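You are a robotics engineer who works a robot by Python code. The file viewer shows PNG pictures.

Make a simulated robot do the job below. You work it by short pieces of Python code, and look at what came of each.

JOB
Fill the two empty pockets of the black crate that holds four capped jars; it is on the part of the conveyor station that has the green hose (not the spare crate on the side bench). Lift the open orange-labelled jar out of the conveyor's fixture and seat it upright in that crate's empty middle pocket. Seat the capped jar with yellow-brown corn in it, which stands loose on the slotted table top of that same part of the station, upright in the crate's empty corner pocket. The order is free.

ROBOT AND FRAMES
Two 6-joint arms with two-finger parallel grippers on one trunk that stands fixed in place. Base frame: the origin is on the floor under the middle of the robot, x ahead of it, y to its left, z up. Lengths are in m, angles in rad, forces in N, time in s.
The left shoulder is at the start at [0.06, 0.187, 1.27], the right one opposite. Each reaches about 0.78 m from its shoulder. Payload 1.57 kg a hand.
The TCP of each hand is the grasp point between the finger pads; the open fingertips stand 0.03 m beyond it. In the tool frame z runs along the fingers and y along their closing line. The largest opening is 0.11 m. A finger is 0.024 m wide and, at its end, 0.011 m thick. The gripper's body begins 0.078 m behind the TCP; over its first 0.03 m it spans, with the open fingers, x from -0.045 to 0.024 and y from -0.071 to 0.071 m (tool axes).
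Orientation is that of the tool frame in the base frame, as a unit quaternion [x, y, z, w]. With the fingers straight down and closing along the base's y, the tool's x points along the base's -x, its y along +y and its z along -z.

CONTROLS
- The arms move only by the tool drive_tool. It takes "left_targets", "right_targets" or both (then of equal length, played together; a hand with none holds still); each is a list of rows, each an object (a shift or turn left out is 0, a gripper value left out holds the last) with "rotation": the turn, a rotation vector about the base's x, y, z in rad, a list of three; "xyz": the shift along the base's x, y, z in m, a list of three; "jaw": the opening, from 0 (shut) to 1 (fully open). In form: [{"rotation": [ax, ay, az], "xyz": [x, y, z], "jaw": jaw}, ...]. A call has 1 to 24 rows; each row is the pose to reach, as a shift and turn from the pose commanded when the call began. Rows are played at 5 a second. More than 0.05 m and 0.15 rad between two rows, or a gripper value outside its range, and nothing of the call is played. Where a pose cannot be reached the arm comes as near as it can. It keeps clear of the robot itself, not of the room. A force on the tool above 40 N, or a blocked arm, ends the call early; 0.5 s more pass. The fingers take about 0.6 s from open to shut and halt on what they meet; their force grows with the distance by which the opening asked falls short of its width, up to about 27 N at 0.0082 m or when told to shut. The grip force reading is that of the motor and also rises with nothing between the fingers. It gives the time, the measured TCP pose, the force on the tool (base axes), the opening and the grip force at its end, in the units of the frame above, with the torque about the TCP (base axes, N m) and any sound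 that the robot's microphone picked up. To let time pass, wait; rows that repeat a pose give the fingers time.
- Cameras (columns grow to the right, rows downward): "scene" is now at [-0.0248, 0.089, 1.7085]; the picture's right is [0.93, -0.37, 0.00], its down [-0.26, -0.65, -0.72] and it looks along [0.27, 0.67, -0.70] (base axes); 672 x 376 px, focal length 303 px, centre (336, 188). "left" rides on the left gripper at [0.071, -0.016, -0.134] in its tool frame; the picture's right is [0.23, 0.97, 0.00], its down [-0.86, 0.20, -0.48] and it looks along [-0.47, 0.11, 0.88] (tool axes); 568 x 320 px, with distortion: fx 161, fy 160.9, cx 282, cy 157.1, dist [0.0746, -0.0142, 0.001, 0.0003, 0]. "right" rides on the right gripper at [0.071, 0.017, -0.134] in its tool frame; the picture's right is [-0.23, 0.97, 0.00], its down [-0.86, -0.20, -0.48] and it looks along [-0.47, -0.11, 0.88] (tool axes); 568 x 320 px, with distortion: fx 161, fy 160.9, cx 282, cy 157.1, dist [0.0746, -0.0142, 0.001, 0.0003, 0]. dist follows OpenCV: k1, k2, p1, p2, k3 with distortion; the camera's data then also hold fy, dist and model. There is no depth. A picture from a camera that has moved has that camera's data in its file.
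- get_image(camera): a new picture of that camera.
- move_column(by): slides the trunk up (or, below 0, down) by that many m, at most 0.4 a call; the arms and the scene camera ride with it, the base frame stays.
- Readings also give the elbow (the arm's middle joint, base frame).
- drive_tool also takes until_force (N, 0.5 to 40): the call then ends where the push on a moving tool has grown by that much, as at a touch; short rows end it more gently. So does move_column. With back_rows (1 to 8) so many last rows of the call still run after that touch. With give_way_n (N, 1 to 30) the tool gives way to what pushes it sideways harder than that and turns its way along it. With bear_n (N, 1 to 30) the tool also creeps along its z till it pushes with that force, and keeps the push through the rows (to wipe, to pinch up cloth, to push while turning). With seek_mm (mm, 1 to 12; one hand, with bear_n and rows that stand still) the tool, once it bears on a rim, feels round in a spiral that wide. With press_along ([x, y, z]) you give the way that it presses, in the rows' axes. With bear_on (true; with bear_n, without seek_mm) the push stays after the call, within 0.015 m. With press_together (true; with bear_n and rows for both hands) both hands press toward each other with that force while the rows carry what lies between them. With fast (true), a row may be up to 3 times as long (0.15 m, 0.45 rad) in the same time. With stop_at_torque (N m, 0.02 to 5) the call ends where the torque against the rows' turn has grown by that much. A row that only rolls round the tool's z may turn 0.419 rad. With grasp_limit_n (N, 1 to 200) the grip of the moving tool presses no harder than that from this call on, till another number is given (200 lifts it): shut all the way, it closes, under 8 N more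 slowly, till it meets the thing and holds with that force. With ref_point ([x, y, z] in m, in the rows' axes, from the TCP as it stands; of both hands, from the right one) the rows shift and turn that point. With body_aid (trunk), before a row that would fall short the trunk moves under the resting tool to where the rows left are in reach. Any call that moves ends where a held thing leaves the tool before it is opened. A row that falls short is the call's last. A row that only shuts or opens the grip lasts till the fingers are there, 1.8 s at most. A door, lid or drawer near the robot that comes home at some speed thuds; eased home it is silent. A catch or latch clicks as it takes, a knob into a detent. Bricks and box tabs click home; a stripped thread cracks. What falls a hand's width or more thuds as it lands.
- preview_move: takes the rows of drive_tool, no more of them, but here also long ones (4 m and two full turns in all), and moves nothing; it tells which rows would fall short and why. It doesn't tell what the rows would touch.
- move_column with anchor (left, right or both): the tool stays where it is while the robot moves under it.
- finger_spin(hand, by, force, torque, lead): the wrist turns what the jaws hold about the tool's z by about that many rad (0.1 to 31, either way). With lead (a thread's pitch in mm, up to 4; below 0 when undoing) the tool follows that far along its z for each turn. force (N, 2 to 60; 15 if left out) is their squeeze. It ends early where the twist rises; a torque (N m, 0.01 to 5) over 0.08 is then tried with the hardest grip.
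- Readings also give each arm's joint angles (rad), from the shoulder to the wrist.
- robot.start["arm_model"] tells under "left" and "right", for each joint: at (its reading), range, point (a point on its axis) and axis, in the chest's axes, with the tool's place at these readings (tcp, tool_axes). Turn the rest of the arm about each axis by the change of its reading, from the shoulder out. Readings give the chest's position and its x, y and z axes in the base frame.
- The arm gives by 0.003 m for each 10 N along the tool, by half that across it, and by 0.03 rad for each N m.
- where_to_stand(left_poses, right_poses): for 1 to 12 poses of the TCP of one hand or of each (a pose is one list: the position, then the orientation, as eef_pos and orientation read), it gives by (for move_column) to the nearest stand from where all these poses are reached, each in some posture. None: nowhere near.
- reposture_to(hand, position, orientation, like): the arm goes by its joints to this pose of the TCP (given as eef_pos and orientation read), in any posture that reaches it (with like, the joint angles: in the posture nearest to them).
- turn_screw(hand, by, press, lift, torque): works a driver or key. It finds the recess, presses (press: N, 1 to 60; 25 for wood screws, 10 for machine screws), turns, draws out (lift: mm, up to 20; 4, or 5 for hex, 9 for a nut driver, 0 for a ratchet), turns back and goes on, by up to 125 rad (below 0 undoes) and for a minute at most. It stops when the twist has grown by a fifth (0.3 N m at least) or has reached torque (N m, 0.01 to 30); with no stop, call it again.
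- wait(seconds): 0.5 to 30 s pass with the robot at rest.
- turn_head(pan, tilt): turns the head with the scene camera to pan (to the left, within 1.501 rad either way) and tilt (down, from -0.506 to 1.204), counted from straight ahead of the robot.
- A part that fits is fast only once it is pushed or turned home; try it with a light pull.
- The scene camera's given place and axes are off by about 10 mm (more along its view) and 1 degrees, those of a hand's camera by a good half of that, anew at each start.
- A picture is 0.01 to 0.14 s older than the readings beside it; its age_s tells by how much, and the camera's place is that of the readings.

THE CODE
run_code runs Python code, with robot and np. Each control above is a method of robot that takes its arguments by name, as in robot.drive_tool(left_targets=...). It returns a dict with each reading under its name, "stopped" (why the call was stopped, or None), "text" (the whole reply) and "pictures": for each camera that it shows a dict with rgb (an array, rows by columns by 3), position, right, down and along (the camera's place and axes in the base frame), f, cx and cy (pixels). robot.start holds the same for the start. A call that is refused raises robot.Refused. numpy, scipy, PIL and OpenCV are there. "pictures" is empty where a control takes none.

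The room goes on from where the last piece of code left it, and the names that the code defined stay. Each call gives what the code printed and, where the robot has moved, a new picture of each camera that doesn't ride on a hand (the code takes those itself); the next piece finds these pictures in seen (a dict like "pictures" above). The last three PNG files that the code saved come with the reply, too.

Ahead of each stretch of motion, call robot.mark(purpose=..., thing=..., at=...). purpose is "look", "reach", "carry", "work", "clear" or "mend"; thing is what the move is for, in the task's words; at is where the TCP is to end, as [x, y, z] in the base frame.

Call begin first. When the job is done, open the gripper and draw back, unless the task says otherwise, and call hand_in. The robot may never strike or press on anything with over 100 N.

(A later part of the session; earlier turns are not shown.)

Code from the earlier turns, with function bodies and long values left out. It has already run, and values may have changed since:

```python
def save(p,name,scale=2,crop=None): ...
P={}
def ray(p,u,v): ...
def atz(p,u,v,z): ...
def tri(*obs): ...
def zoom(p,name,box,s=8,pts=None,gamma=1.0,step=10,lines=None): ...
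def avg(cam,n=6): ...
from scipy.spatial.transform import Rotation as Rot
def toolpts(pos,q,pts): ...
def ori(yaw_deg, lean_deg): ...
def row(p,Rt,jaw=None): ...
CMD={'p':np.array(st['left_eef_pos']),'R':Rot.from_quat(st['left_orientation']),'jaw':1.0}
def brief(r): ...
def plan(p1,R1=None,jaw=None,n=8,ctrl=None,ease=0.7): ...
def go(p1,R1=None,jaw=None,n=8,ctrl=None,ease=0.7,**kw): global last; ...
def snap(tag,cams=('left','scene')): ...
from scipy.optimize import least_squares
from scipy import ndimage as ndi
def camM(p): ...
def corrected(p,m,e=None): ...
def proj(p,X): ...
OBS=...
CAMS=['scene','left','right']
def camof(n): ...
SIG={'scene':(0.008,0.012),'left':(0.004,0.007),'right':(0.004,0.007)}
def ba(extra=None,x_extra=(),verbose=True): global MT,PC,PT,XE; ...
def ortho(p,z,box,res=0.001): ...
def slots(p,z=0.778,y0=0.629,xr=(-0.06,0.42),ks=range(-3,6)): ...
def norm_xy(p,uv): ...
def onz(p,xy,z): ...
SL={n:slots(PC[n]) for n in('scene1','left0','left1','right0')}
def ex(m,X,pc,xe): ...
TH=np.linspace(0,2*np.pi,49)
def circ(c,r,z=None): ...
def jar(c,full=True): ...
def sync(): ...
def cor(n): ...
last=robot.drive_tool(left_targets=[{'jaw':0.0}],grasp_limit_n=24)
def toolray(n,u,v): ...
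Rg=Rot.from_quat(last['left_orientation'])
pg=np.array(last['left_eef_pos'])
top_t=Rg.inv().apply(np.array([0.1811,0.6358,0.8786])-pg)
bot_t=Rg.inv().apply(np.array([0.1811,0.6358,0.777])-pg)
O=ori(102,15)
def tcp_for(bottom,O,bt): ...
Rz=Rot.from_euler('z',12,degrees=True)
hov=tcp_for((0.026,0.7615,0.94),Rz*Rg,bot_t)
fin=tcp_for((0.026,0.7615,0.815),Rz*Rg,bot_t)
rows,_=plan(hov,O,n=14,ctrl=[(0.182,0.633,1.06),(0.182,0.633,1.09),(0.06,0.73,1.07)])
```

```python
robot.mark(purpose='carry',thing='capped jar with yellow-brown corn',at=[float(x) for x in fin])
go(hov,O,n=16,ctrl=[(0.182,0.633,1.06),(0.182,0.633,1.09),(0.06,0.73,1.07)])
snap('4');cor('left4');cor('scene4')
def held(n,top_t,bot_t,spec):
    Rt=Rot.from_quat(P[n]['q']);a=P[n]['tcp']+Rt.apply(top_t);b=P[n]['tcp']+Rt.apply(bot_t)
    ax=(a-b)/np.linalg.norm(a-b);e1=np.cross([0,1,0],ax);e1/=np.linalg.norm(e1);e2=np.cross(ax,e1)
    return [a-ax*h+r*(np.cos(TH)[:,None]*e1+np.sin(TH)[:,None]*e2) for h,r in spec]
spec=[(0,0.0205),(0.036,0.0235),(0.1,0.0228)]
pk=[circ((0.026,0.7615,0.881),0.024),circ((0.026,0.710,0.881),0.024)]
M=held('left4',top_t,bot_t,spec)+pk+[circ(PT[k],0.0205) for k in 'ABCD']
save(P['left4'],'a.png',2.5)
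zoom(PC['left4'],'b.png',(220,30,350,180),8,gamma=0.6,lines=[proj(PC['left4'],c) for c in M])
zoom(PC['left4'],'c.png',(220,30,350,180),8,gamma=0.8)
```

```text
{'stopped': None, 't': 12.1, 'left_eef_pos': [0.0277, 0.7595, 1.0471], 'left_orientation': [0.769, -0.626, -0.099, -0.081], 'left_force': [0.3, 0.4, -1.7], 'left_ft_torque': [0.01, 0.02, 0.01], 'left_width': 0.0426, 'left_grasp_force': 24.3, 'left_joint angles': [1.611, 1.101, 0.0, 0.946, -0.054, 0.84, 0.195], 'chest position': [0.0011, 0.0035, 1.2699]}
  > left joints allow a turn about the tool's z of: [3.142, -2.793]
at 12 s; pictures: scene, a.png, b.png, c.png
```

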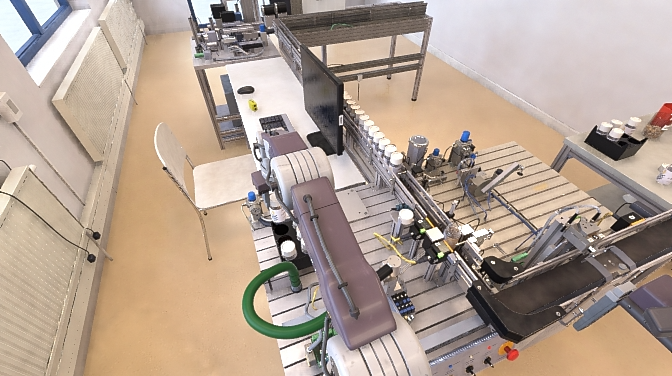

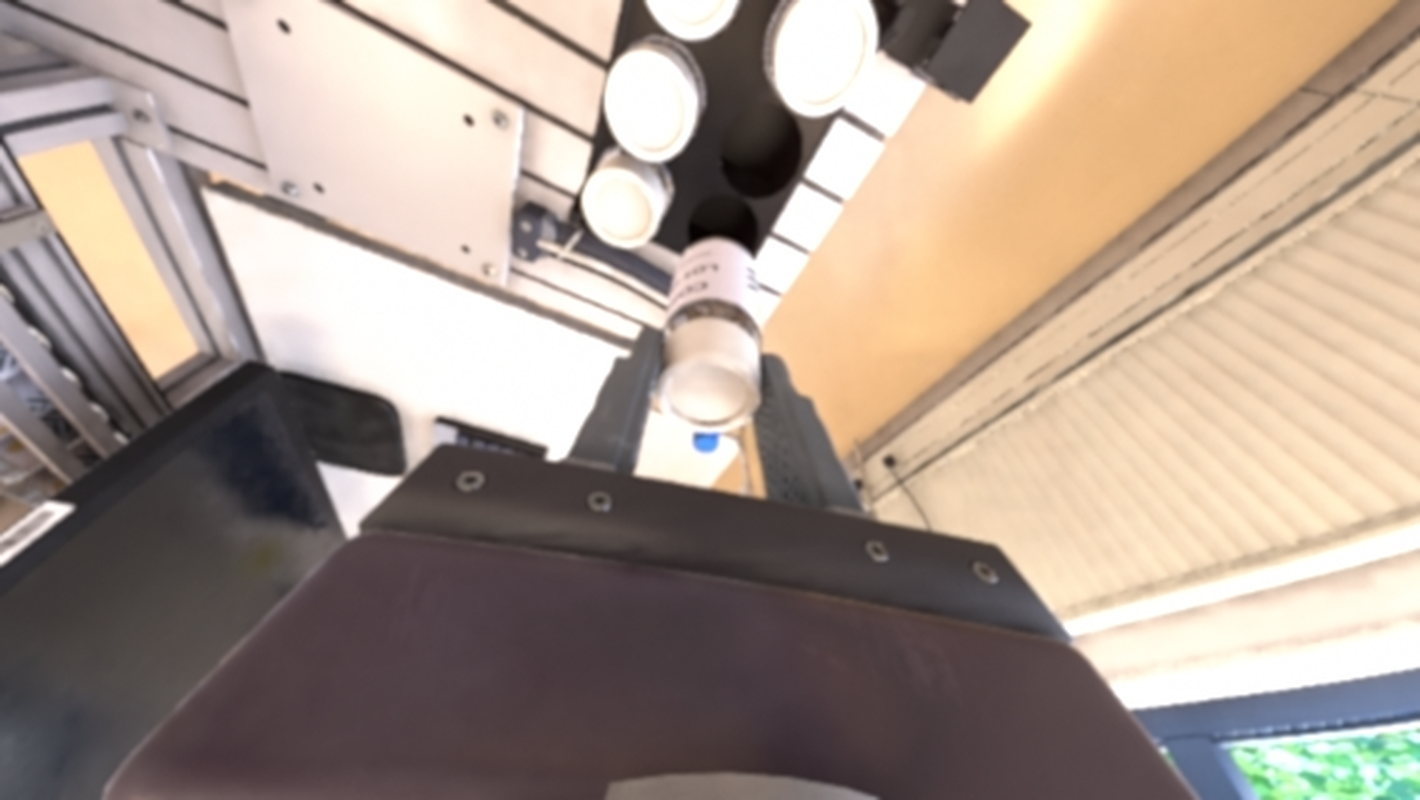

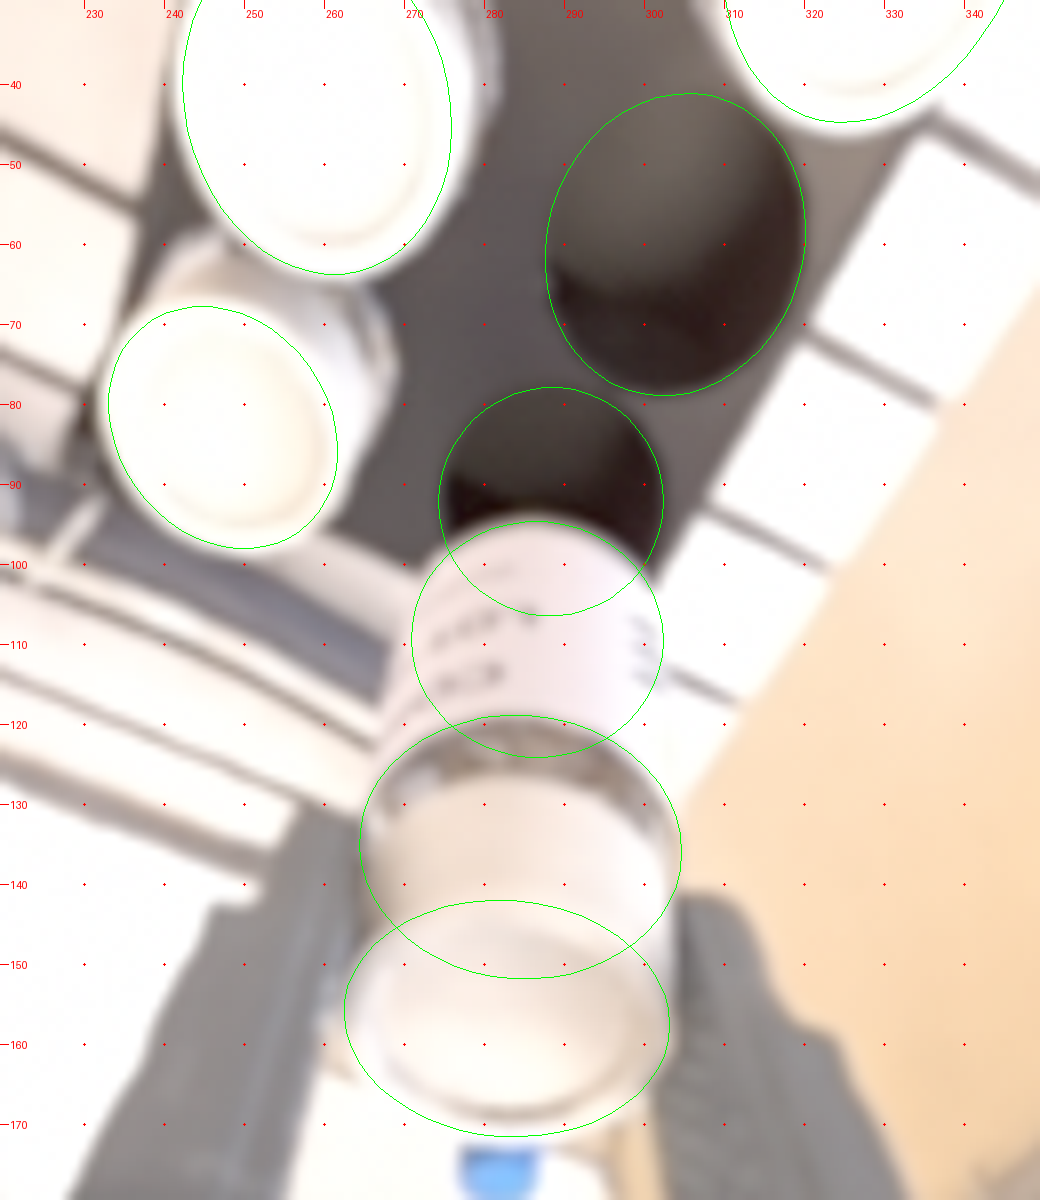

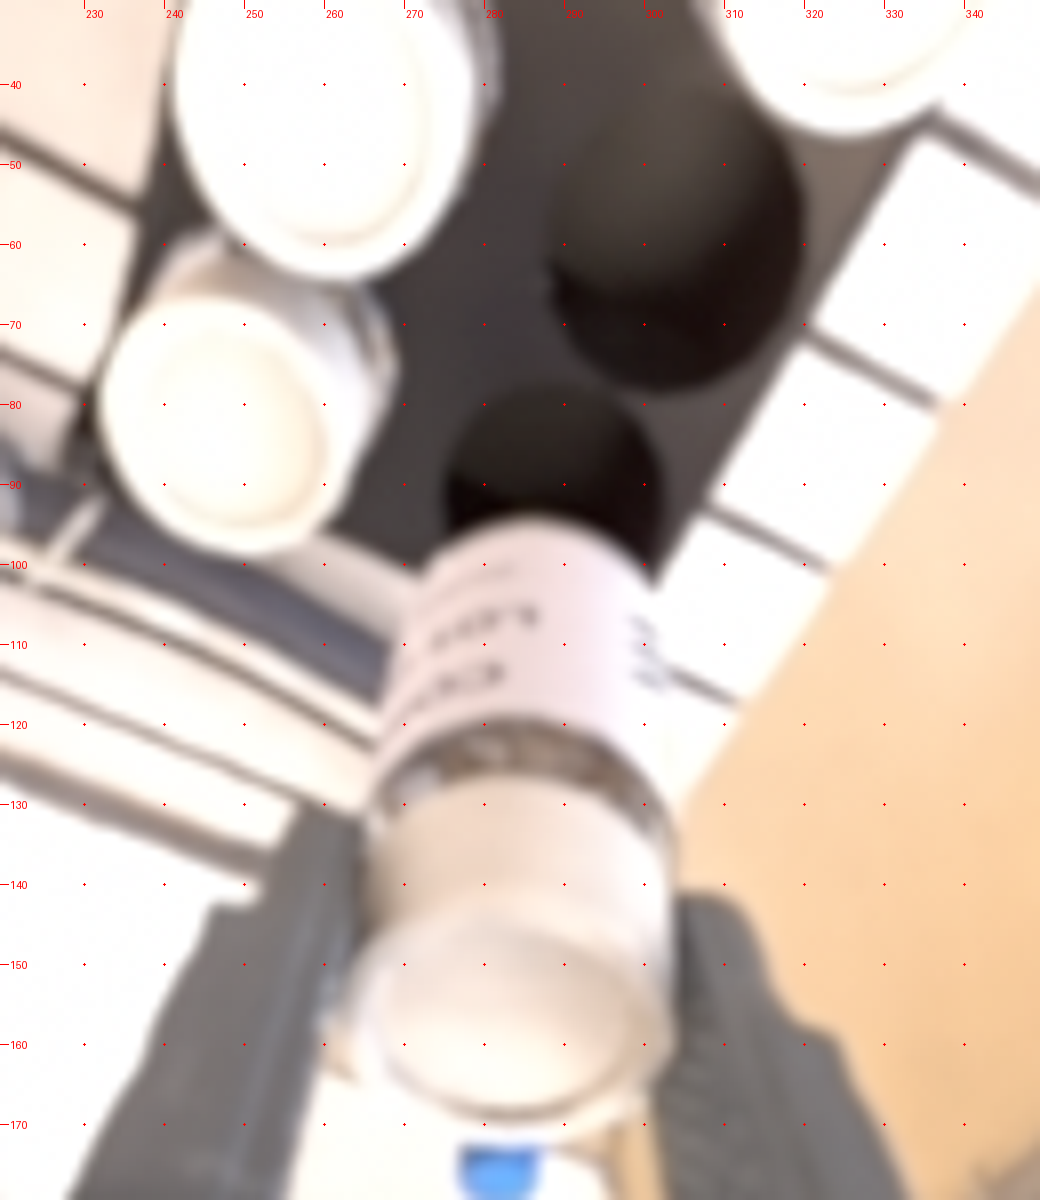

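```python
def edges(p,c,r,a0,a1,sign=1,w=0.005,thr=4,gam=1.0,n=24):
    g=(p['rgb'].astype(float).mean(2)/255)**gam*255;out=[]
    rs=np.arange(r-w,r+w,0.0001)
    for a in np.radians(np.linspace(a0,a1,n)):
        G=np.stack([c[0]+rs*np.cos(a),c[1]+rs*np.sin(a),np.full_like(rs,c[2])],1);uv=proj(p,G)
        v=ndi.map_coordinates(g,[uv[:,1],uv[:,0]],order=3);d=sign*ndi.gaussian_filter1d(v,5,order=1,mode='nearest')
        i=d.argmax()
        if 12<i<len(rs)-12 and abs(v[-1]-v[0])>thr and (sign<0 or v.max()<110): out.append(uv[i])
    return np.array(out)
c1=(0.026,0.7615,0.881);c2=(0.026,0.710,0.881)
ED={('left4',0):edges(PC['left4'],c1,0.0235,195,380),('left4',1):edges(PC['left4'],c2,0.0235,0,210),
    ('left0',0):edges(PC['left0'],c1,0.0235,-180,60),('left0',1):edges(PC['left0'],c2,0.0235,-30,170),
    ('scene1',0):edges(PC['scene1'],c1,0.0235,-170,80,w=0.006),('scene1',1):edges(PC['scene1'],c2,0.0235,20,170,w=0.006,n=12)}
print({k:len(v) for k,v in ED.items()})
for (n,k),e in ED.items():
    G=onz(PC[n],norm_xy(P[n],e),0.881)
    s=least_squares(lambda x:np.linalg.norm(G[:,:2]-x[:2],axis=1)-x[2],[*(c1,c2)[k][:2],0.024],loss='soft_l1',f_scale=0.0004)
    print(n,k,s.x.round(4),s.fun.std().round(4))
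zoom(PC['left4'],'a.png',(260,35,330,125),13,gamma=0.6,pts=np.vstack([ED['left4',0],ED['left4',1]]))
zoom(PC['scene4'],'b.png',(250,180,310,265),14,gamma=0.8,lines=[proj(PC['scene4'],c) for c in M])
zoom(PC['left4'],'c.png',(100,0,230,125),9,pts=proj(PC['left4'],np.array([PT[k] for k in('s1','h1','h2','s2','k1','k2')])))
```

```text
{('left4', 0): 21, ('left4', 1): 20, ('left0', 0): 20, ('left0', 1): 22, ('scene1', 0): 24, ('scene1', 1): 11}
left4 0 [0.0261 0.7601 0.0237] 0.0002
left4 1 [0.0262 0.7094 0.0242] 0.0004
left0 0 [0.0264 0.7603 0.0234] 0.0005
left0 1 [0.0259 0.7084 0.0242] 0.0008
scene1 0 [0.0257 0.7619 0.0238] 0.0005
scene1 1 [0.0263 0.7118 0.0229] 0.0015
at 12 s; pictures: a.png, b.png, c.png
```

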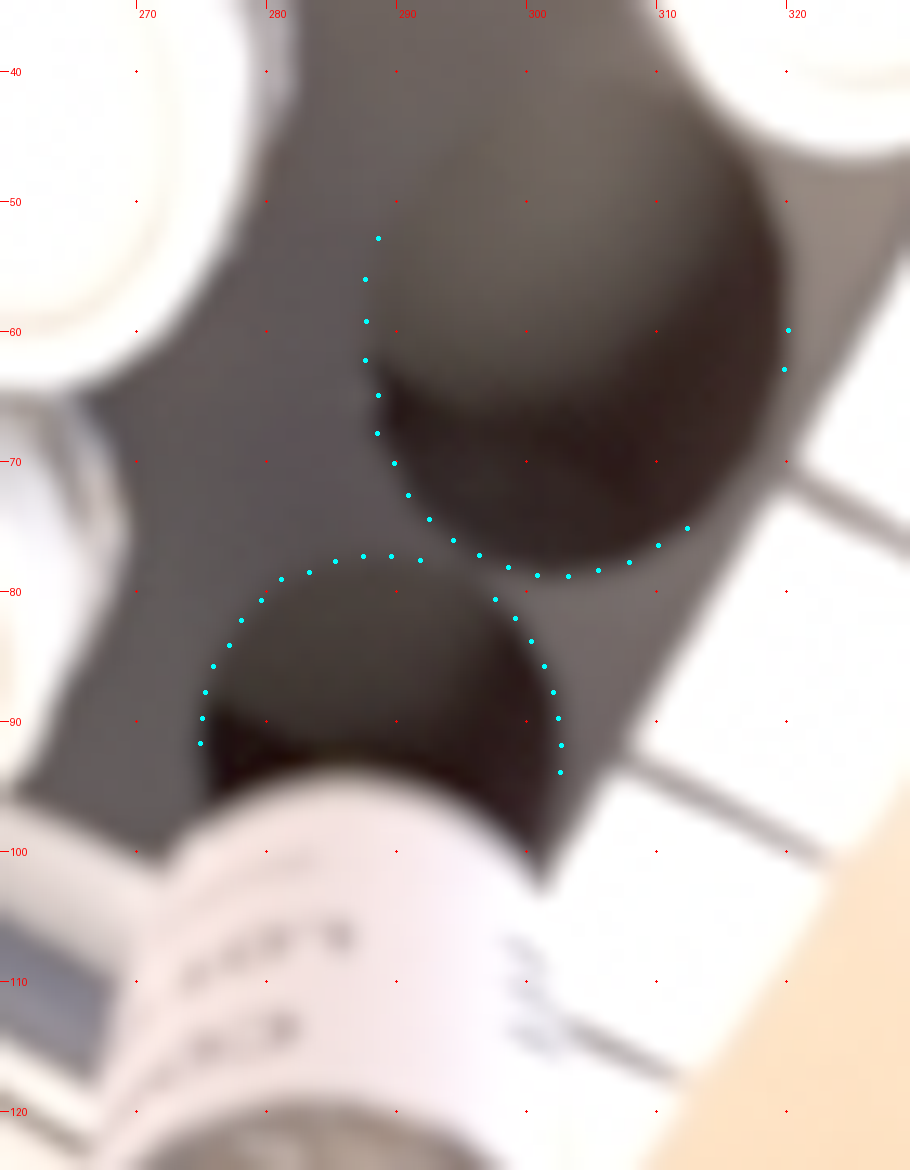

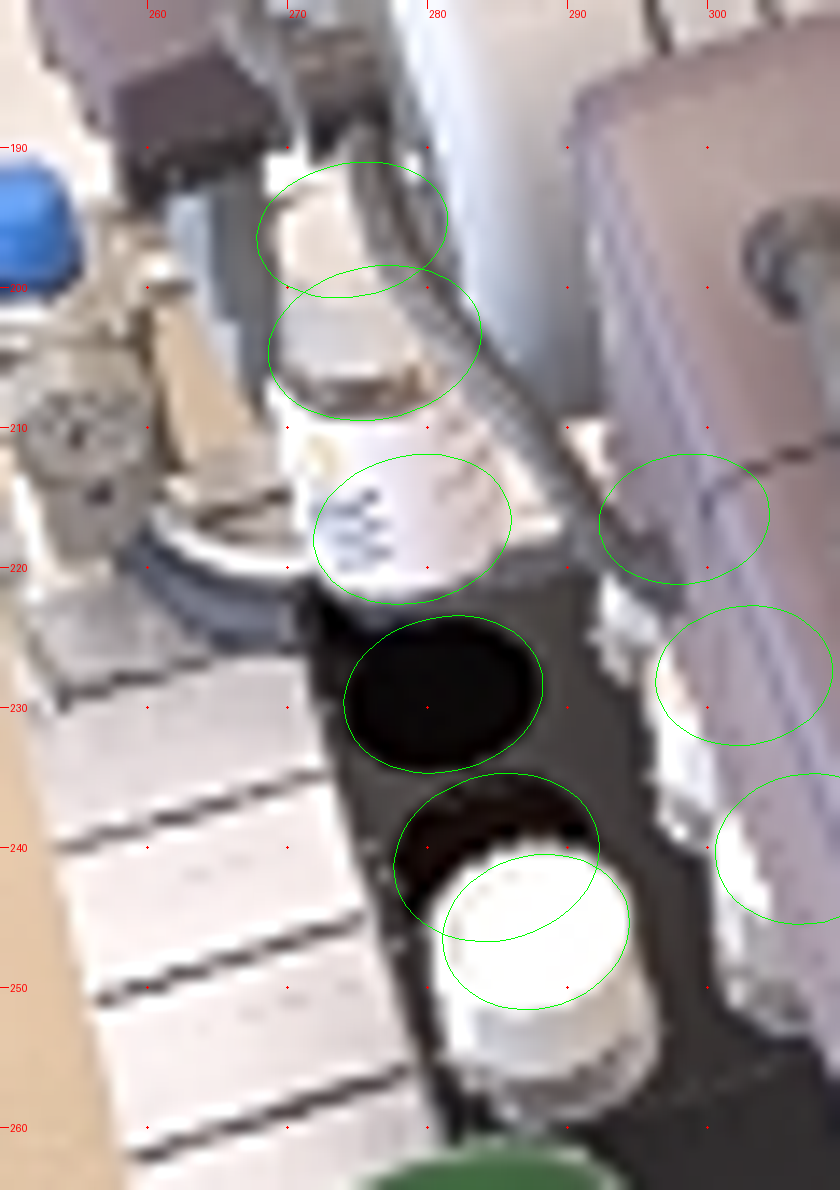

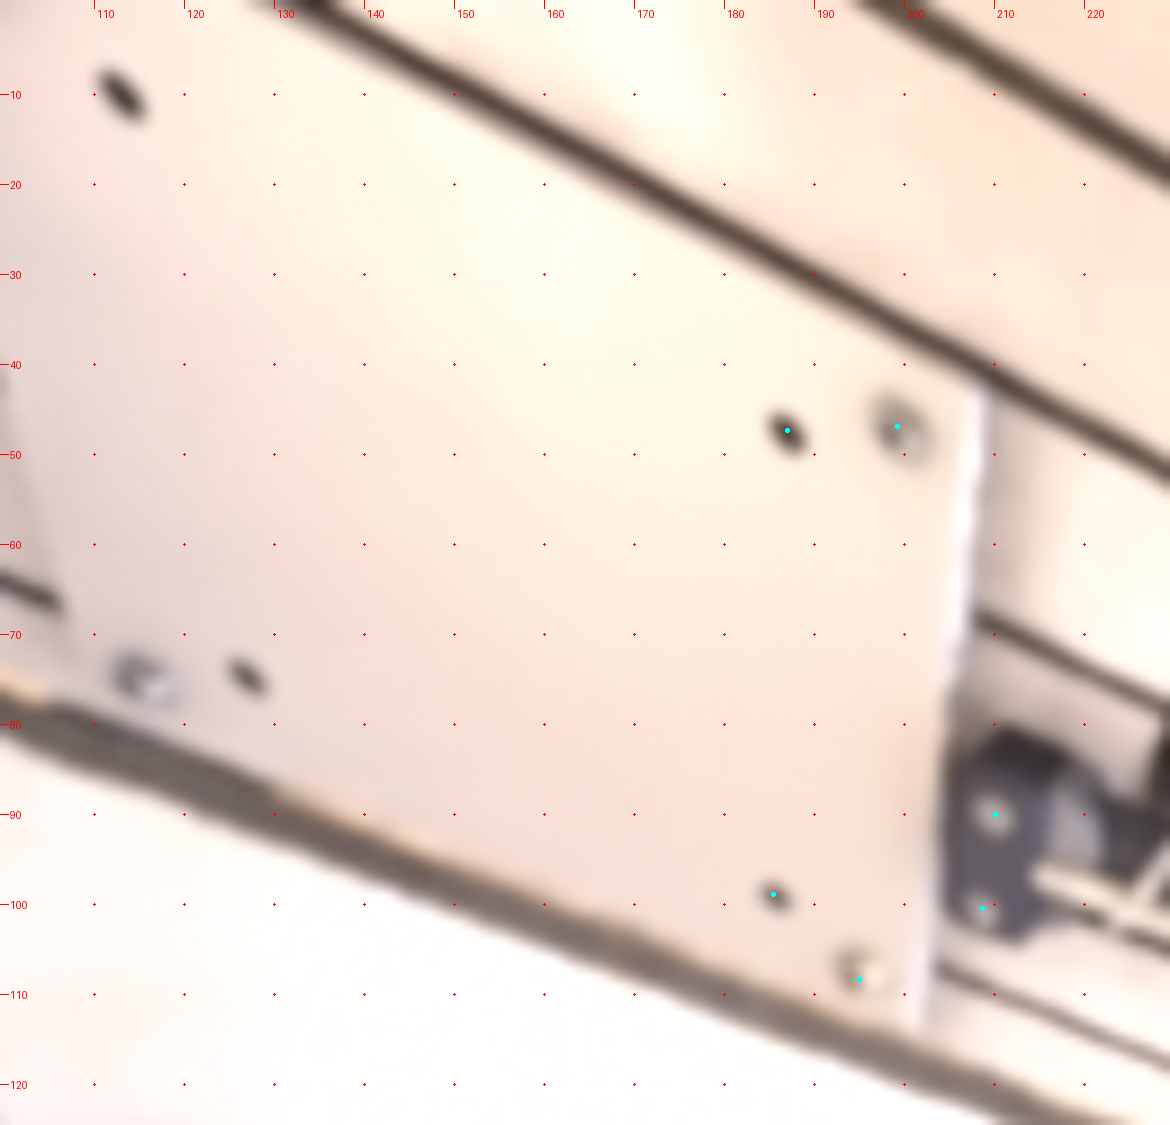

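```python
def foot(bt=None):
    bt=bot_t if bt is None else bt
    return np.array(last['left_eef_pos'])+Rot.from_quat(last['left_orientation']).apply(bt)
print(foot(),foot(top_t))
sync()
go(CMD['p']+np.array([0.0261,0.7603,0.890])-foot(),n=5)
print(foot(),foot(top_t))
snap('5');cor('left5');cor('scene5')
c1=(0.0261,0.7603,0.881);c2=(0.0261,0.7093,0.881)
pk=[circ(c1,0.024),circ(c2,0.024)]
M=held('left5',top_t,bot_t,spec)+pk
zoom(PC['left5'],'a.png',(245,45,335,145),11,gamma=0.6,lines=[proj(PC['left5'],c) for c in M])
zoom(PC['left5'],'b.png',(245,45,335,145),11,gamma=0.6)
zoom(PC['scene5'],'c.png',(250,180,310,265),12,gamma=0.8,lines=[proj(PC['scene5'],c) for c in M])
```

```text
[0.02637007 0.76198324 0.94079029] [0.02612791 0.76222611 1.04238971]
{'stopped': None, 't': 13.6, 'left_eef_pos': [0.0274, 0.7565, 0.997], 'left_orientation': [0.769, -0.627, -0.099, -0.082], 'left_force': [0.4, 0.5, -1.0], 'left_ft_torque': [-0.01, 0.01, 0.02], 'left_width': 0.0426, 'left_grasp_force': 23.6, 'left_joint angles': [1.611, 1.194, 0.0, 0.963, -0.059, 0.73, 0.204], 'chest position': [0.0011, 0.0034, 1.2699]}
  > left joints allow a turn about the tool's z of: [3.142, -2.793]
[0.02619034 0.75912786 0.89069233] [0.02583778 0.75923514 0.99229166]
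at 14 s; pictures: scene, a.png, b.png, c.png
```

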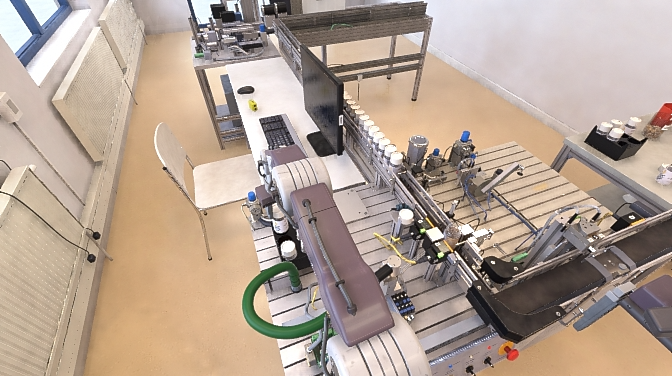

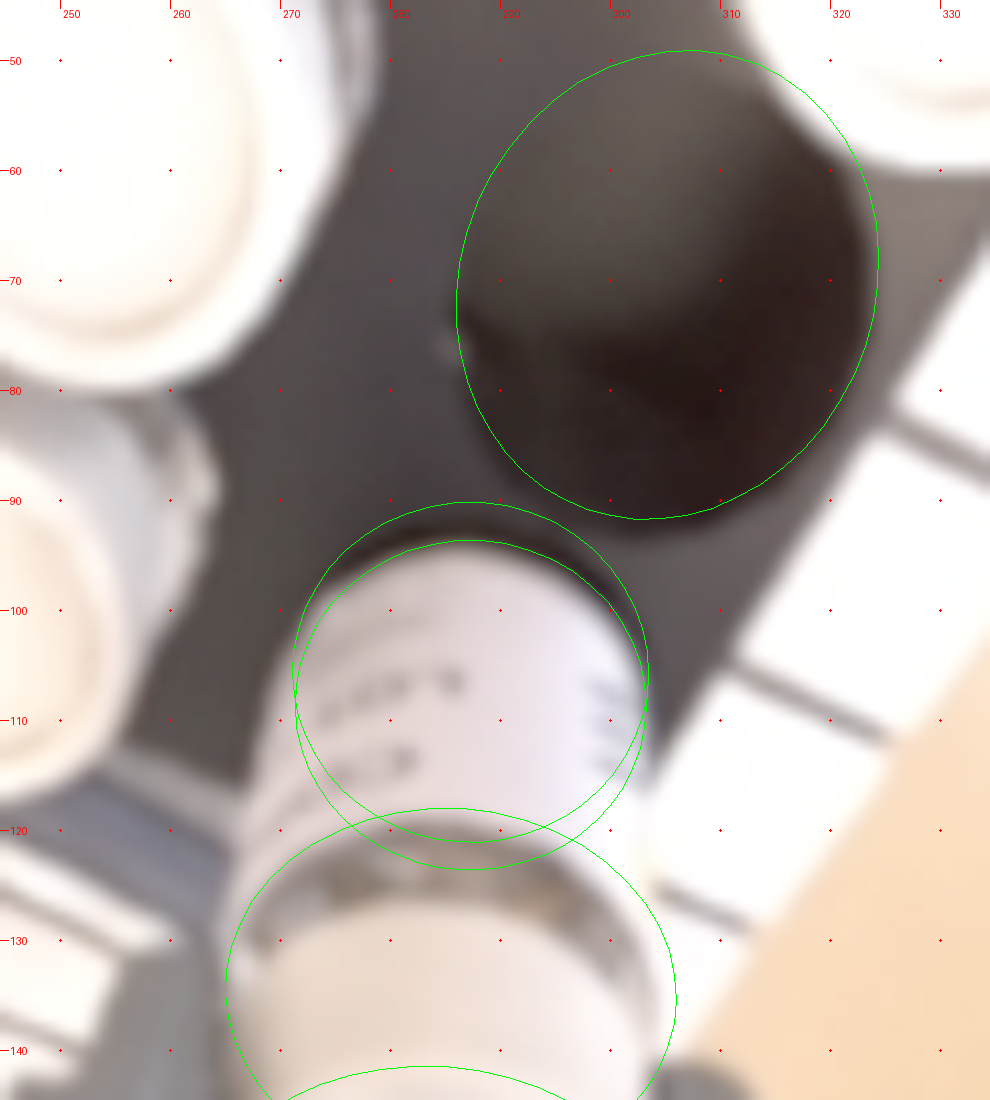

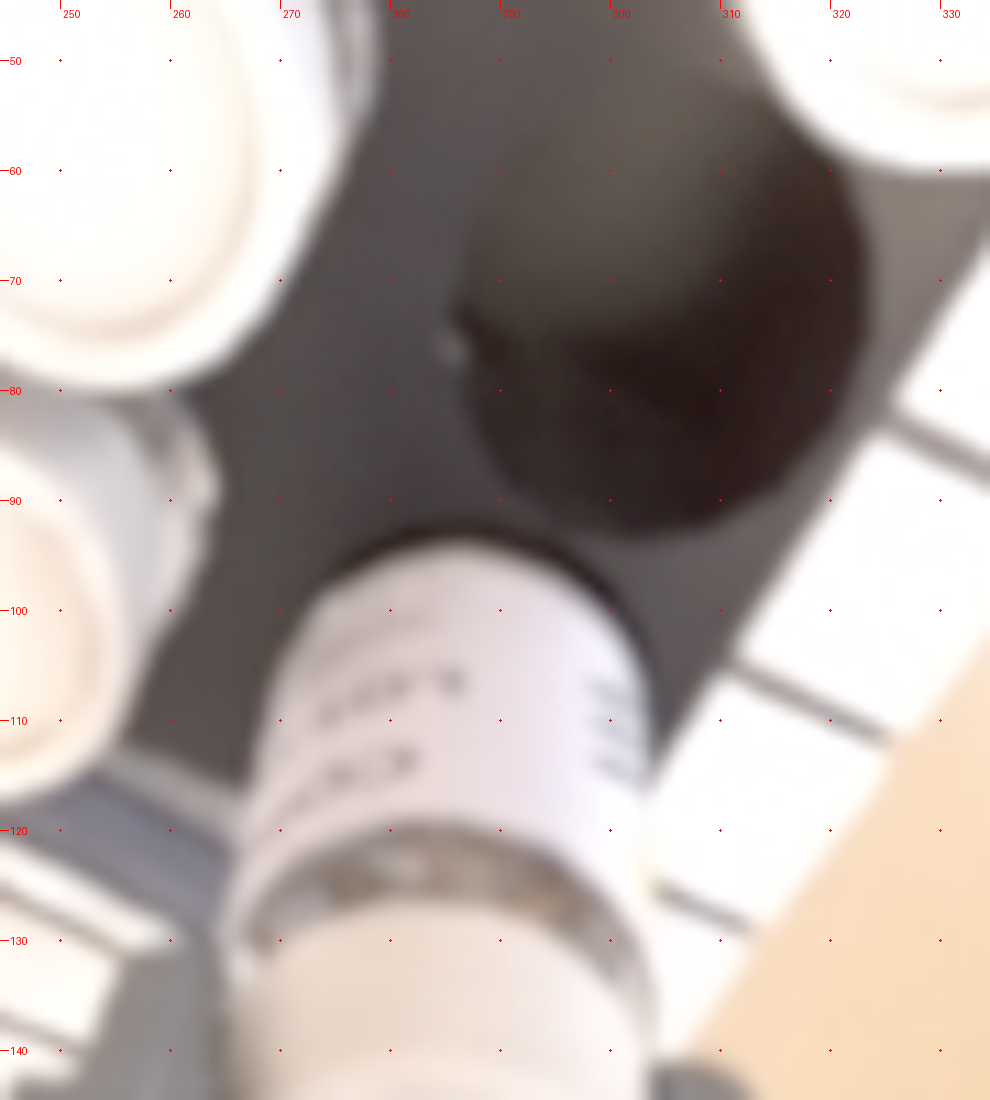

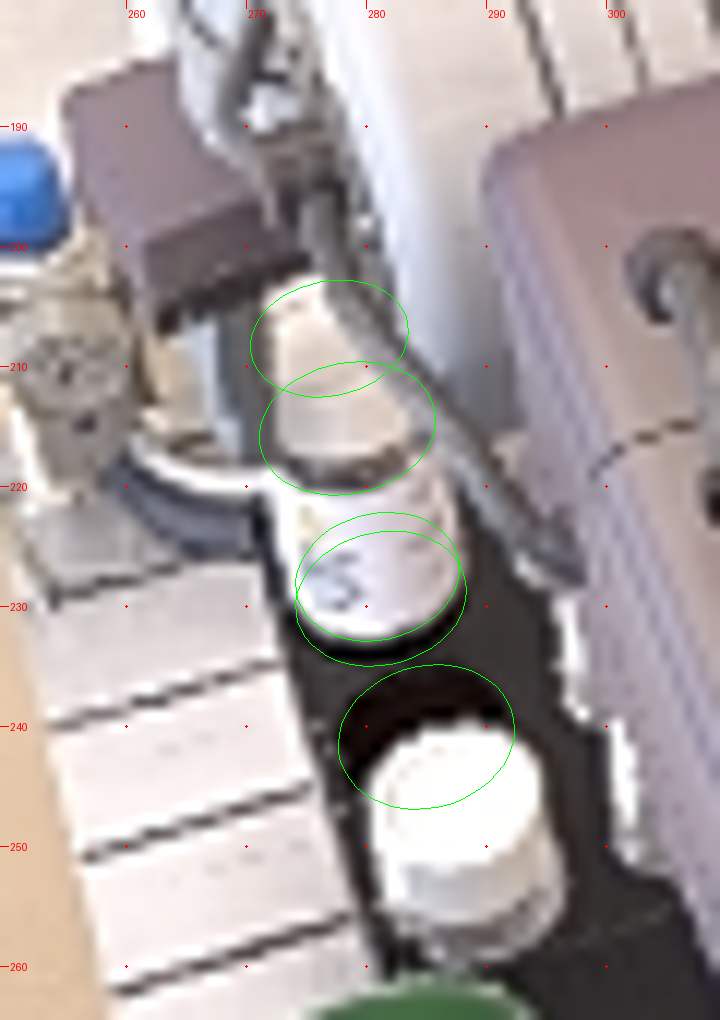

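```python
r=robot.get_image(camera='left');print(r['text']);print(r.keys())
for n in ('left0','left1','left2','left3','left4','left5'):
    Rt=Rot.from_quat(P[n]['q']);print(n,Rt.inv().apply(P[n]['position']-P[n]['tcp']).round(4),Rt.inv().apply(P[n]['along']).round(4),Rt.inv().apply(P[n]['right']).round(4))
ED['left5',0]=edges(PC['left5'],(0.0261,0.762,0.881),0.0245,235,345,w=0.003,n=14)
ED['left5',1]=edges(PC['left5'],(0.0261,0.711,0.881),0.0235,0,210)
for z in (0.878,0.881,0.884,0.887):
  print(z)
  for (n,k),e in ED.items():
    if len(e)<5: continue
    G=onz(PC[n],norm_xy(P[n],e),z)
    s=least_squares(lambda x:np.linalg.norm(G[:,:2]-x[:2],axis=1)-0.0238,[*(c1,c2)[k][:2]],loss='soft_l1',f_scale=0.0004)
    print('  ',n,k,len(e),s.x.round(4),s.fun.std().round(4))
zoom(PC['left5'],'c.png',(90,0,230,150),8,pts=proj(PC['left5'],np.array([PT[k] for k in('s1','h1','h2','s2','k1','k2')])))
```

```text
taken
dict_keys(['stopped', 'text', 'taken', 'pictures'])
left0 [ 0.0709 -0.017  -0.1357] [-0.4657  0.1068  0.8785] [0.2266 0.974  0.0017]
left1 [ 0.0705 -0.0178 -0.1327] [-0.4648  0.1096  0.8786] [ 0.2259  0.9742 -0.002 ]
left2 [ 0.0713 -0.0172 -0.1349] [-0.4667  0.1097  0.8776] [2.292e-01 9.734e-01 2.000e-04]
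left3 [ 0.072  -0.0161 -0.1347] [-0.4658  0.1084  0.8783] [2.276e-01 9.737e-01 5.000e-04]
left4 [ 0.0721 -0.0167 -0.1349] [-0.4663  0.1081  0.878 ] [0.2288 0.9735 0.0017]
left5 [ 0.0701 -0.0177 -0.1325] [-0.4659  0.1102  0.8779] [ 2.284e-01  9.736e-01 -9.000e-04]
0.878
   left4 0 21 [0.0257 0.761 ] 0.0002
   left4 1 20 [0.0256 0.7107] 0.0006
   left0 0 20 [0.0258 0.762 ] 0.0005
   left0 1 22 [0.0259 0.7102] 0.0009
   scene1 0 24 [0.026  0.7642] 0.0005
   scene1 1 11 [0.0264 0.7129] 0.0015
   left5 0 8 [0.0258 0.7628] 0.0007
   left5 1 22 [0.0245 0.713 ] 0.0006
0.881
   left4 0 21 [0.026  0.7602] 0.0002
   left4 1 20 [0.0261 0.7098] 0.0005
   left0 0 20 [0.0261 0.7607] 0.0005
   left0 1 22 [0.0262 0.7089] 0.0008
   scene1 0 24 [0.0257 0.7619] 0.0005
   scene1 1 11 [0.0262 0.7106] 0.0015
   left5 0 8 [0.0262 0.7617] 0.0007
   left5 1 22 [0.0252 0.712 ] 0.0005
0.884
   left4 0 21 [0.0264 0.7594] 0.0003
   left4 1 20 [0.0266 0.709 ] 0.0004
   left0 0 20 [0.0264 0.7593] 0.0005
   left0 1 22 [0.0265 0.7076] 0.0008
   scene1 0 24 [0.0254 0.7595] 0.0005
   scene1 1 11 [0.0259 0.7083] 0.0015
   left5 0 8 [0.0266 0.7607] 0.0006
   left5 1 22 [0.0259 0.7109] 0.0005
0.887
   left4 0 21 [0.0268 0.7587] 0.0004
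   left4 1 20 [0.0271 0.7081] 0.0004
   left0 0 20 [0.0267 0.758 ] 0.0006
   left0 1 22 [0.0268 0.7062] 0.0008
   scene1 0 24 [0.0252 0.7572] 0.0005
   scene1 1 11 [0.0257 0.7059] 0.0015
   left5 0 8 [0.027  0.7597] 0.0005
   left5 1 22 [0.0265 0.7099] 0.0005
at 14 s; pictures: c.png
```

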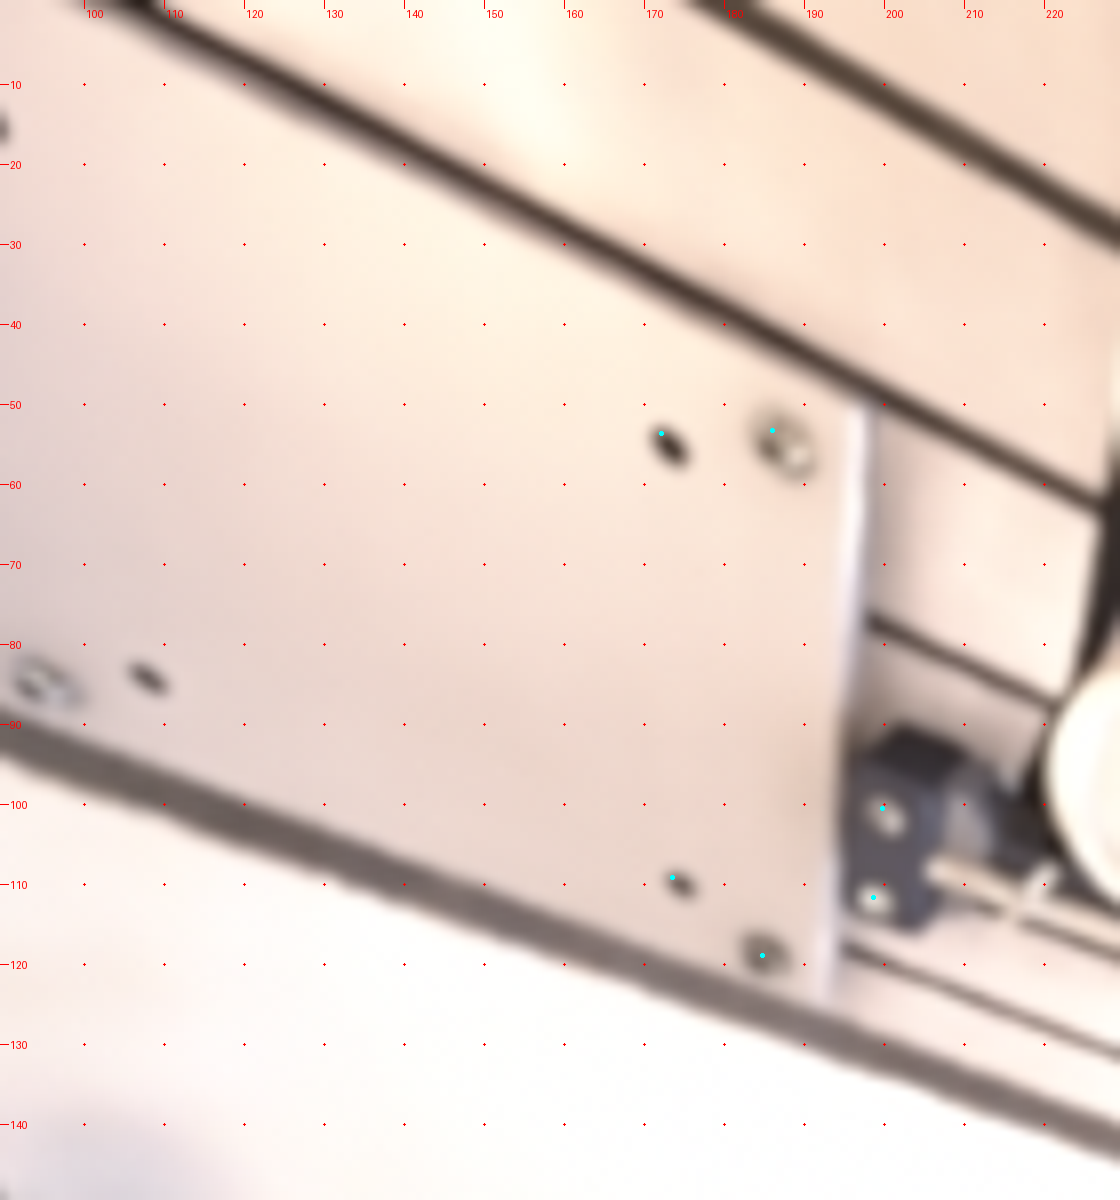

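```python
import inspect
for k,uv in dict(h1=(187,47.6),h2=(185.7,99.1),k1=(210,90),s1=(199.5,47.3),D=(247,82.5)).items(): OBS[k]['left4']=uv
for k,uv in dict(h1=(173.1,55.2),h2=(174.5,110),k1=(200.2,101.4),s1=(187.3,55)).items(): OBS[k]['left5']=uv
OBS['h3']={'left0':(364.3,157.3),'left4':(127,74.7),'left5':(108,84.2)}
OBS['h4']={'left1':(214.8,137.1),'left4':(113,10.1),'left2':(186.6,169.5)}
del OBS['D']['left4']
OBS.pop('pc',None)
SL['left4']=slots(PC['left4'],0.7768,0.6307);SL['left5']=slots(PC['left5'],0.7768,0.6307)
SLN={n:norm_xy(P[n],v[:,1:]) for n,v in SL.items() if len(v)}
EDN={k:norm_xy(P[k[0]],e) for k,e in ED.items() if len(e)>4}
def ba(extra=None,x_extra=(),ims=None,verbose=True):
    global PT,MT,XE
    names=list(OBS)
    X0=np.array([PT[n] if n in PT else tri(*[(P[i],*uv) for i,uv in OBS[n].items()])[0] for n in names])
    def unpack(x):
        m={c:x[6*i:6*i+6] for i,c in enumerate(CAMS)}
        e={n:x[18+6*i:24+6*i] for i,n in enumerate(ims)}
        k=18+6*len(ims)
        X=dict(zip(names,x[k:k+3*len(names)].reshape(-1,3)))
        pc={n:corrected(P[n],m[camof(n)],e[n]) for n in ims}
        return m,e,X,pc,x[k+3*len(names):]
    def f(x):
        m,e,X,pc,xe=unpack(x);r=[]
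        for c in CAMS: r+=[m[c][:3]/SIG[c][0],m[c][3:]/SIG[c][1]]
        for n in ims:
            s=0.3 if n.startswith('scene') else 1
            r+=[e[n][:3]/0.0009/s,e[n][3:]/0.0013/s]
        for i in ims:
            nn=[n for n in names if i in OBS[n]]
            if nn: r.append(((proj(pc[i],np.array([X[n] for n in nn]))-np.array([OBS[n][i] for n in nn]))/np.array([[0.2 if n in('h1','h2','h3','h4') else 0.45] for n in nn])).ravel())
        if extra: r+=extra(m,X,pc,xe)
        return np.concatenate([np.atleast_1d(a) for a in r])
    x0=np.r_[np.concatenate([MT[c] for c in CAMS]),np.zeros(6*len(ims)),X0.ravel(),x_extra]
    s=least_squares(f,x0,loss='soft_l1',f_scale=2,x_scale=0.01,max_nfev=25)
    MT,e,PT,pc,XE=unpack(s.x);PC.update(pc)
    sd=np.sqrt(np.diag(np.linalg.pinv(s.jac.T@s.jac)));k=18+6*len(ims)
    print('cost',s.cost,len(s.fun))
    for i,c in enumerate(CAMS): print(c,MT[c].round(4),sd[6*i:6*i+6].round(4))
    for n in ims:
        if n.startswith('left'): print(n,e[n].round(4))
    if verbose:
        for j,n in enumerate(names): print(n,PT[n].round(4),sd[k+3*j:k+3*j+3].round(4),[float(np.linalg.norm(proj(PC[i],PT[n])[0]-uv).round(1)) for i,uv in OBS[n].items()])
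    print('extra',XE.round(4),sd[k+3*len(names):].round(4))
def ex2(m,X,pc,xe):
    r=ex(m,X,pc,xe)
    for (n,k),xy in EDN.items():
        G=onz(pc[n],xy,xe[8]);r.append((np.linalg.norm(G[:,:2]-xe[4+2*k:6+2*k],axis=1)-xe[9])/(0.0008 if n in('left4','left5') else 0.0018))
    return r
IMS=['scene0','scene1','scene2','right0','left0','left1','left2','left4','left5']
ba(ex2,[0.777,0.6307,0,0.05,0.026,0.76,0.026,0.71,0.882,0.024],IMS)
def carry_pt(X,a,b):
    return PC[b]['position']+camM(PC[b])@camM(PC[a]).T@(np.array(X)-PC[a]['position'])
fb=np.r_[PT['loose'][:2],XE[0]]
print('foot4',carry_pt(fb,'left2','left4'),'foot5',carry_pt(fb,'left2','left5'),'top5',carry_pt(PT['loose'],'left2','left5'))
def shift(a,b,box):
    x0,y0,x1,y1=box
    f=lambda p:(lambda g:(g-ndi.gaussian_filter(g,3)))(p['rgb'].astype(float).mean(2))
    A=f(P[a]);B=f(P[b]);yy,xx=np.mgrid[y0:y1,x0:x1]
    def res(s):
        v=ndi.map_coordinates(B,[yy+s[1],xx+s[0]],order=3);return (v*s[2]+s[3]-A[y0:y1,x0:x1]).ravel()
    return least_squares(res,[0.01,0.01,1,0]).x[:2].round(2)
print(shift('left2','left3',(272,103,290,118)),shift('left2','left5',(272,103,290,118)),shift('left2','left5',(272,162,296,172)))
```

```text
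cost 60.293904784047044 554
scene [-0.013  -0.0005  0.0063 -0.005  -0.0025 -0.0059] [0.004  0.003  0.0026 0.0029 0.004  0.0032]
left [-0.0006 -0.0028 -0.0032 -0.0056  0.0026 -0.0028] [0.0007 0.0009 0.0012 0.0019 0.0026 0.0028]
right [ 0.0028  0.0038  0.0037 -0.0052 -0.0036  0.0046] [0.0034 0.0035 0.0037 0.0063 0.0058 0.0056]
left0 [ 0.0005  0.0005 -0.0003  0.0008  0.0001  0.0007]
left1 [-0.0002  0.0004  0.0013  0.0008 -0.0001  0.0006]
left2 [ 0.0003 -0.0003 -0.0007 -0.0005 -0.0001 -0.0005]
left4 [ 0.0001  0.0005 -0.0004  0.0001  0.0006 -0.0008]
left5 [ 0.0004 -0.0013  0.0002  0.     -0.0011 -0.0001]
loose [0.1814 0.6361 0.8775] [0.0006 0.0014 0.0021] [0.3, 0.0, 0.2, 0.2]
A [0.0265 0.6584 0.9205] [0.001  0.0012 0.0018] [0.2, 0.6, 0.5]
B [0.0887 0.6579 0.9206] [0.0009 0.0013 0.0019] [0.4, 0.7, 0.6]
C [0.0901 0.7102 0.9202] [0.001  0.0015 0.0021] [0.1, 0.1]
D [0.0907 0.7613 0.9196] [0.001  0.0016 0.0019] [0.1, 0.3, 0.5]
s1 [0.2055 0.7959 0.786 ] [0.001  0.0014 0.0021] [0.1, 0.2, 0.4, 0.1, 0.1, 0.2]
h1 [0.2277 0.8076 0.7854] [0.0009 0.0013 0.0018] [0.2, 0.2, 0.2, 0.2, 0.0, 0.0]
h2 [0.2282 0.9217 0.7851] [0.0012 0.0017 0.0019] [0.1, 0.1, 0.2, 0.0, 0.1]
s2 [0.2079 0.9404 0.7809] [0.0018 0.0049 0.0053] [0.3, 0.4, 0.3]
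k1 [0.171  0.8586 0.8084] [0.0013 0.0022 0.0031] [0.1, 0.1, 0.1, 0.0, 0.0]
k2 [0.171  0.8846 0.8086] [0.0014 0.0038 0.0044] [0.0, 0.0, 0.0]
cb [0.118  0.6315 0.8128] [0.0009 0.0013 0.0026] [0.4, 0.3, 0.3, 0.3]
horn [2.000e-04 7.798e-01 9.160e-01] [0.0016 0.0045 0.0067] [0.9, 0.4]
led1 [0.4283 0.4469 0.9495] [0.0021 0.0017 0.003 ] [0.2, 0.1, 0.2]
led2 [0.4279 0.5399 0.9519] [0.0022 0.002  0.0031] [0.4, 0.1, 0.6]
blk [0.4499 0.5102 0.9598] [0.0022 0.0019 0.003 ] [0.4, 0.2, 0.3]
blk2 [0.5477 0.4927 0.9598] [0.0038 0.0037 0.0049] [0.3, 0.2]
post [0.5431 0.5613 1.0158] [0.0036 0.0039 0.0041] [0.2, 0.1]
tag1 [0.4397 0.4802 0.9537] [0.0022 0.0018 0.003 ] [0.4, 0.3, 0.1]
scr [0.5428 0.3673 0.9629] [0.0043 0.0032 0.0059] [0.1, 0.1]
horn2 [-0.0029  0.6368  0.9047] [0.0022 0.0015 0.002 ] [0.2, 0.1]
h3 [0.3447 0.9222 0.7841] [0.0022 0.0028 0.0032] [0.0, 0.1, 0.0]
h4 [0.3435 0.8074 0.786 ] [0.0011 0.0017 0.0019] [0.2, 0.1, 0.1]
extra [ 0.7759  0.6308 -0.0023  0.05    0.0266  0.76    0.0265  0.7093  0.8821
  0.0239] [0.0018 0.0008 0.0036 0.0002 0.0009 0.0013 0.0008 0.001  0.0021 0.0002]
foot4 [0.02611369 0.76247816 0.939958  ] foot5 [0.02653715 0.76016922 0.88853945] top5 [0.02641075 0.76067759 0.99012576]
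[-0.2  -0.18] [-0.05 -0.19] [ 0.   -0.53]
at 14 s; pictures: none, as the robot has not moved
```

```python
sync();z_before=CMD['p'][2]
go(CMD['p']+[0,0,-0.075],n=15,ease=0.0,until_force=5)
print('descent',z_before-last['left_eef_pos'][2],foot(),foot(top_t))
snap('6');cor('left6');cor('scene6')
save(P['left6'],'a.png',2.5)
zoom(PC['scene6'],'c.png',(250,190,330,275),12,gamma=0.8,lines=[proj(PC['scene6'],c) for c in pk+[circ(PT[k],0.0205) for k in 'ABCD']])
```

```text
{'stopped': "stopped in row 5 (left hand): the force on the tool changed by as much as was asked; the commanded pose now lies on the row's line, as far along as the tool got", 't': 15.2, 'left_eef_pos': [0.0269, 0.7579, 0.9838], 'left_orientation': [0.769, -0.626, -0.1, -0.08], 'left_force': [-0.8, 1.4, -1.9], 'left_ft_torque': [0.01, -0.03, 0.03], 'left_width': 0.0426, 'left_grasp_force': 23.8, 'left_joint angles': [1.609, 1.223, 0.0, 0.949, -0.063, 0.714, 0.208], 'chest position': [0.0012, 0.0036, 1.2698]}
  > left joints allow a turn about the tool's z of: [3.142, -2.793]
  > stopped in row 5 (left hand): the force on the tool changed by as much as was asked; the commanded pose now lies on the row's line, as far along as the tool got
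descent 0.01319999999999999 [0.02527246 0.76035229 0.87749371] [0.02531379 0.7606242  0.97909334]
at 15 s; pictures: scene, a.png, c.png
```

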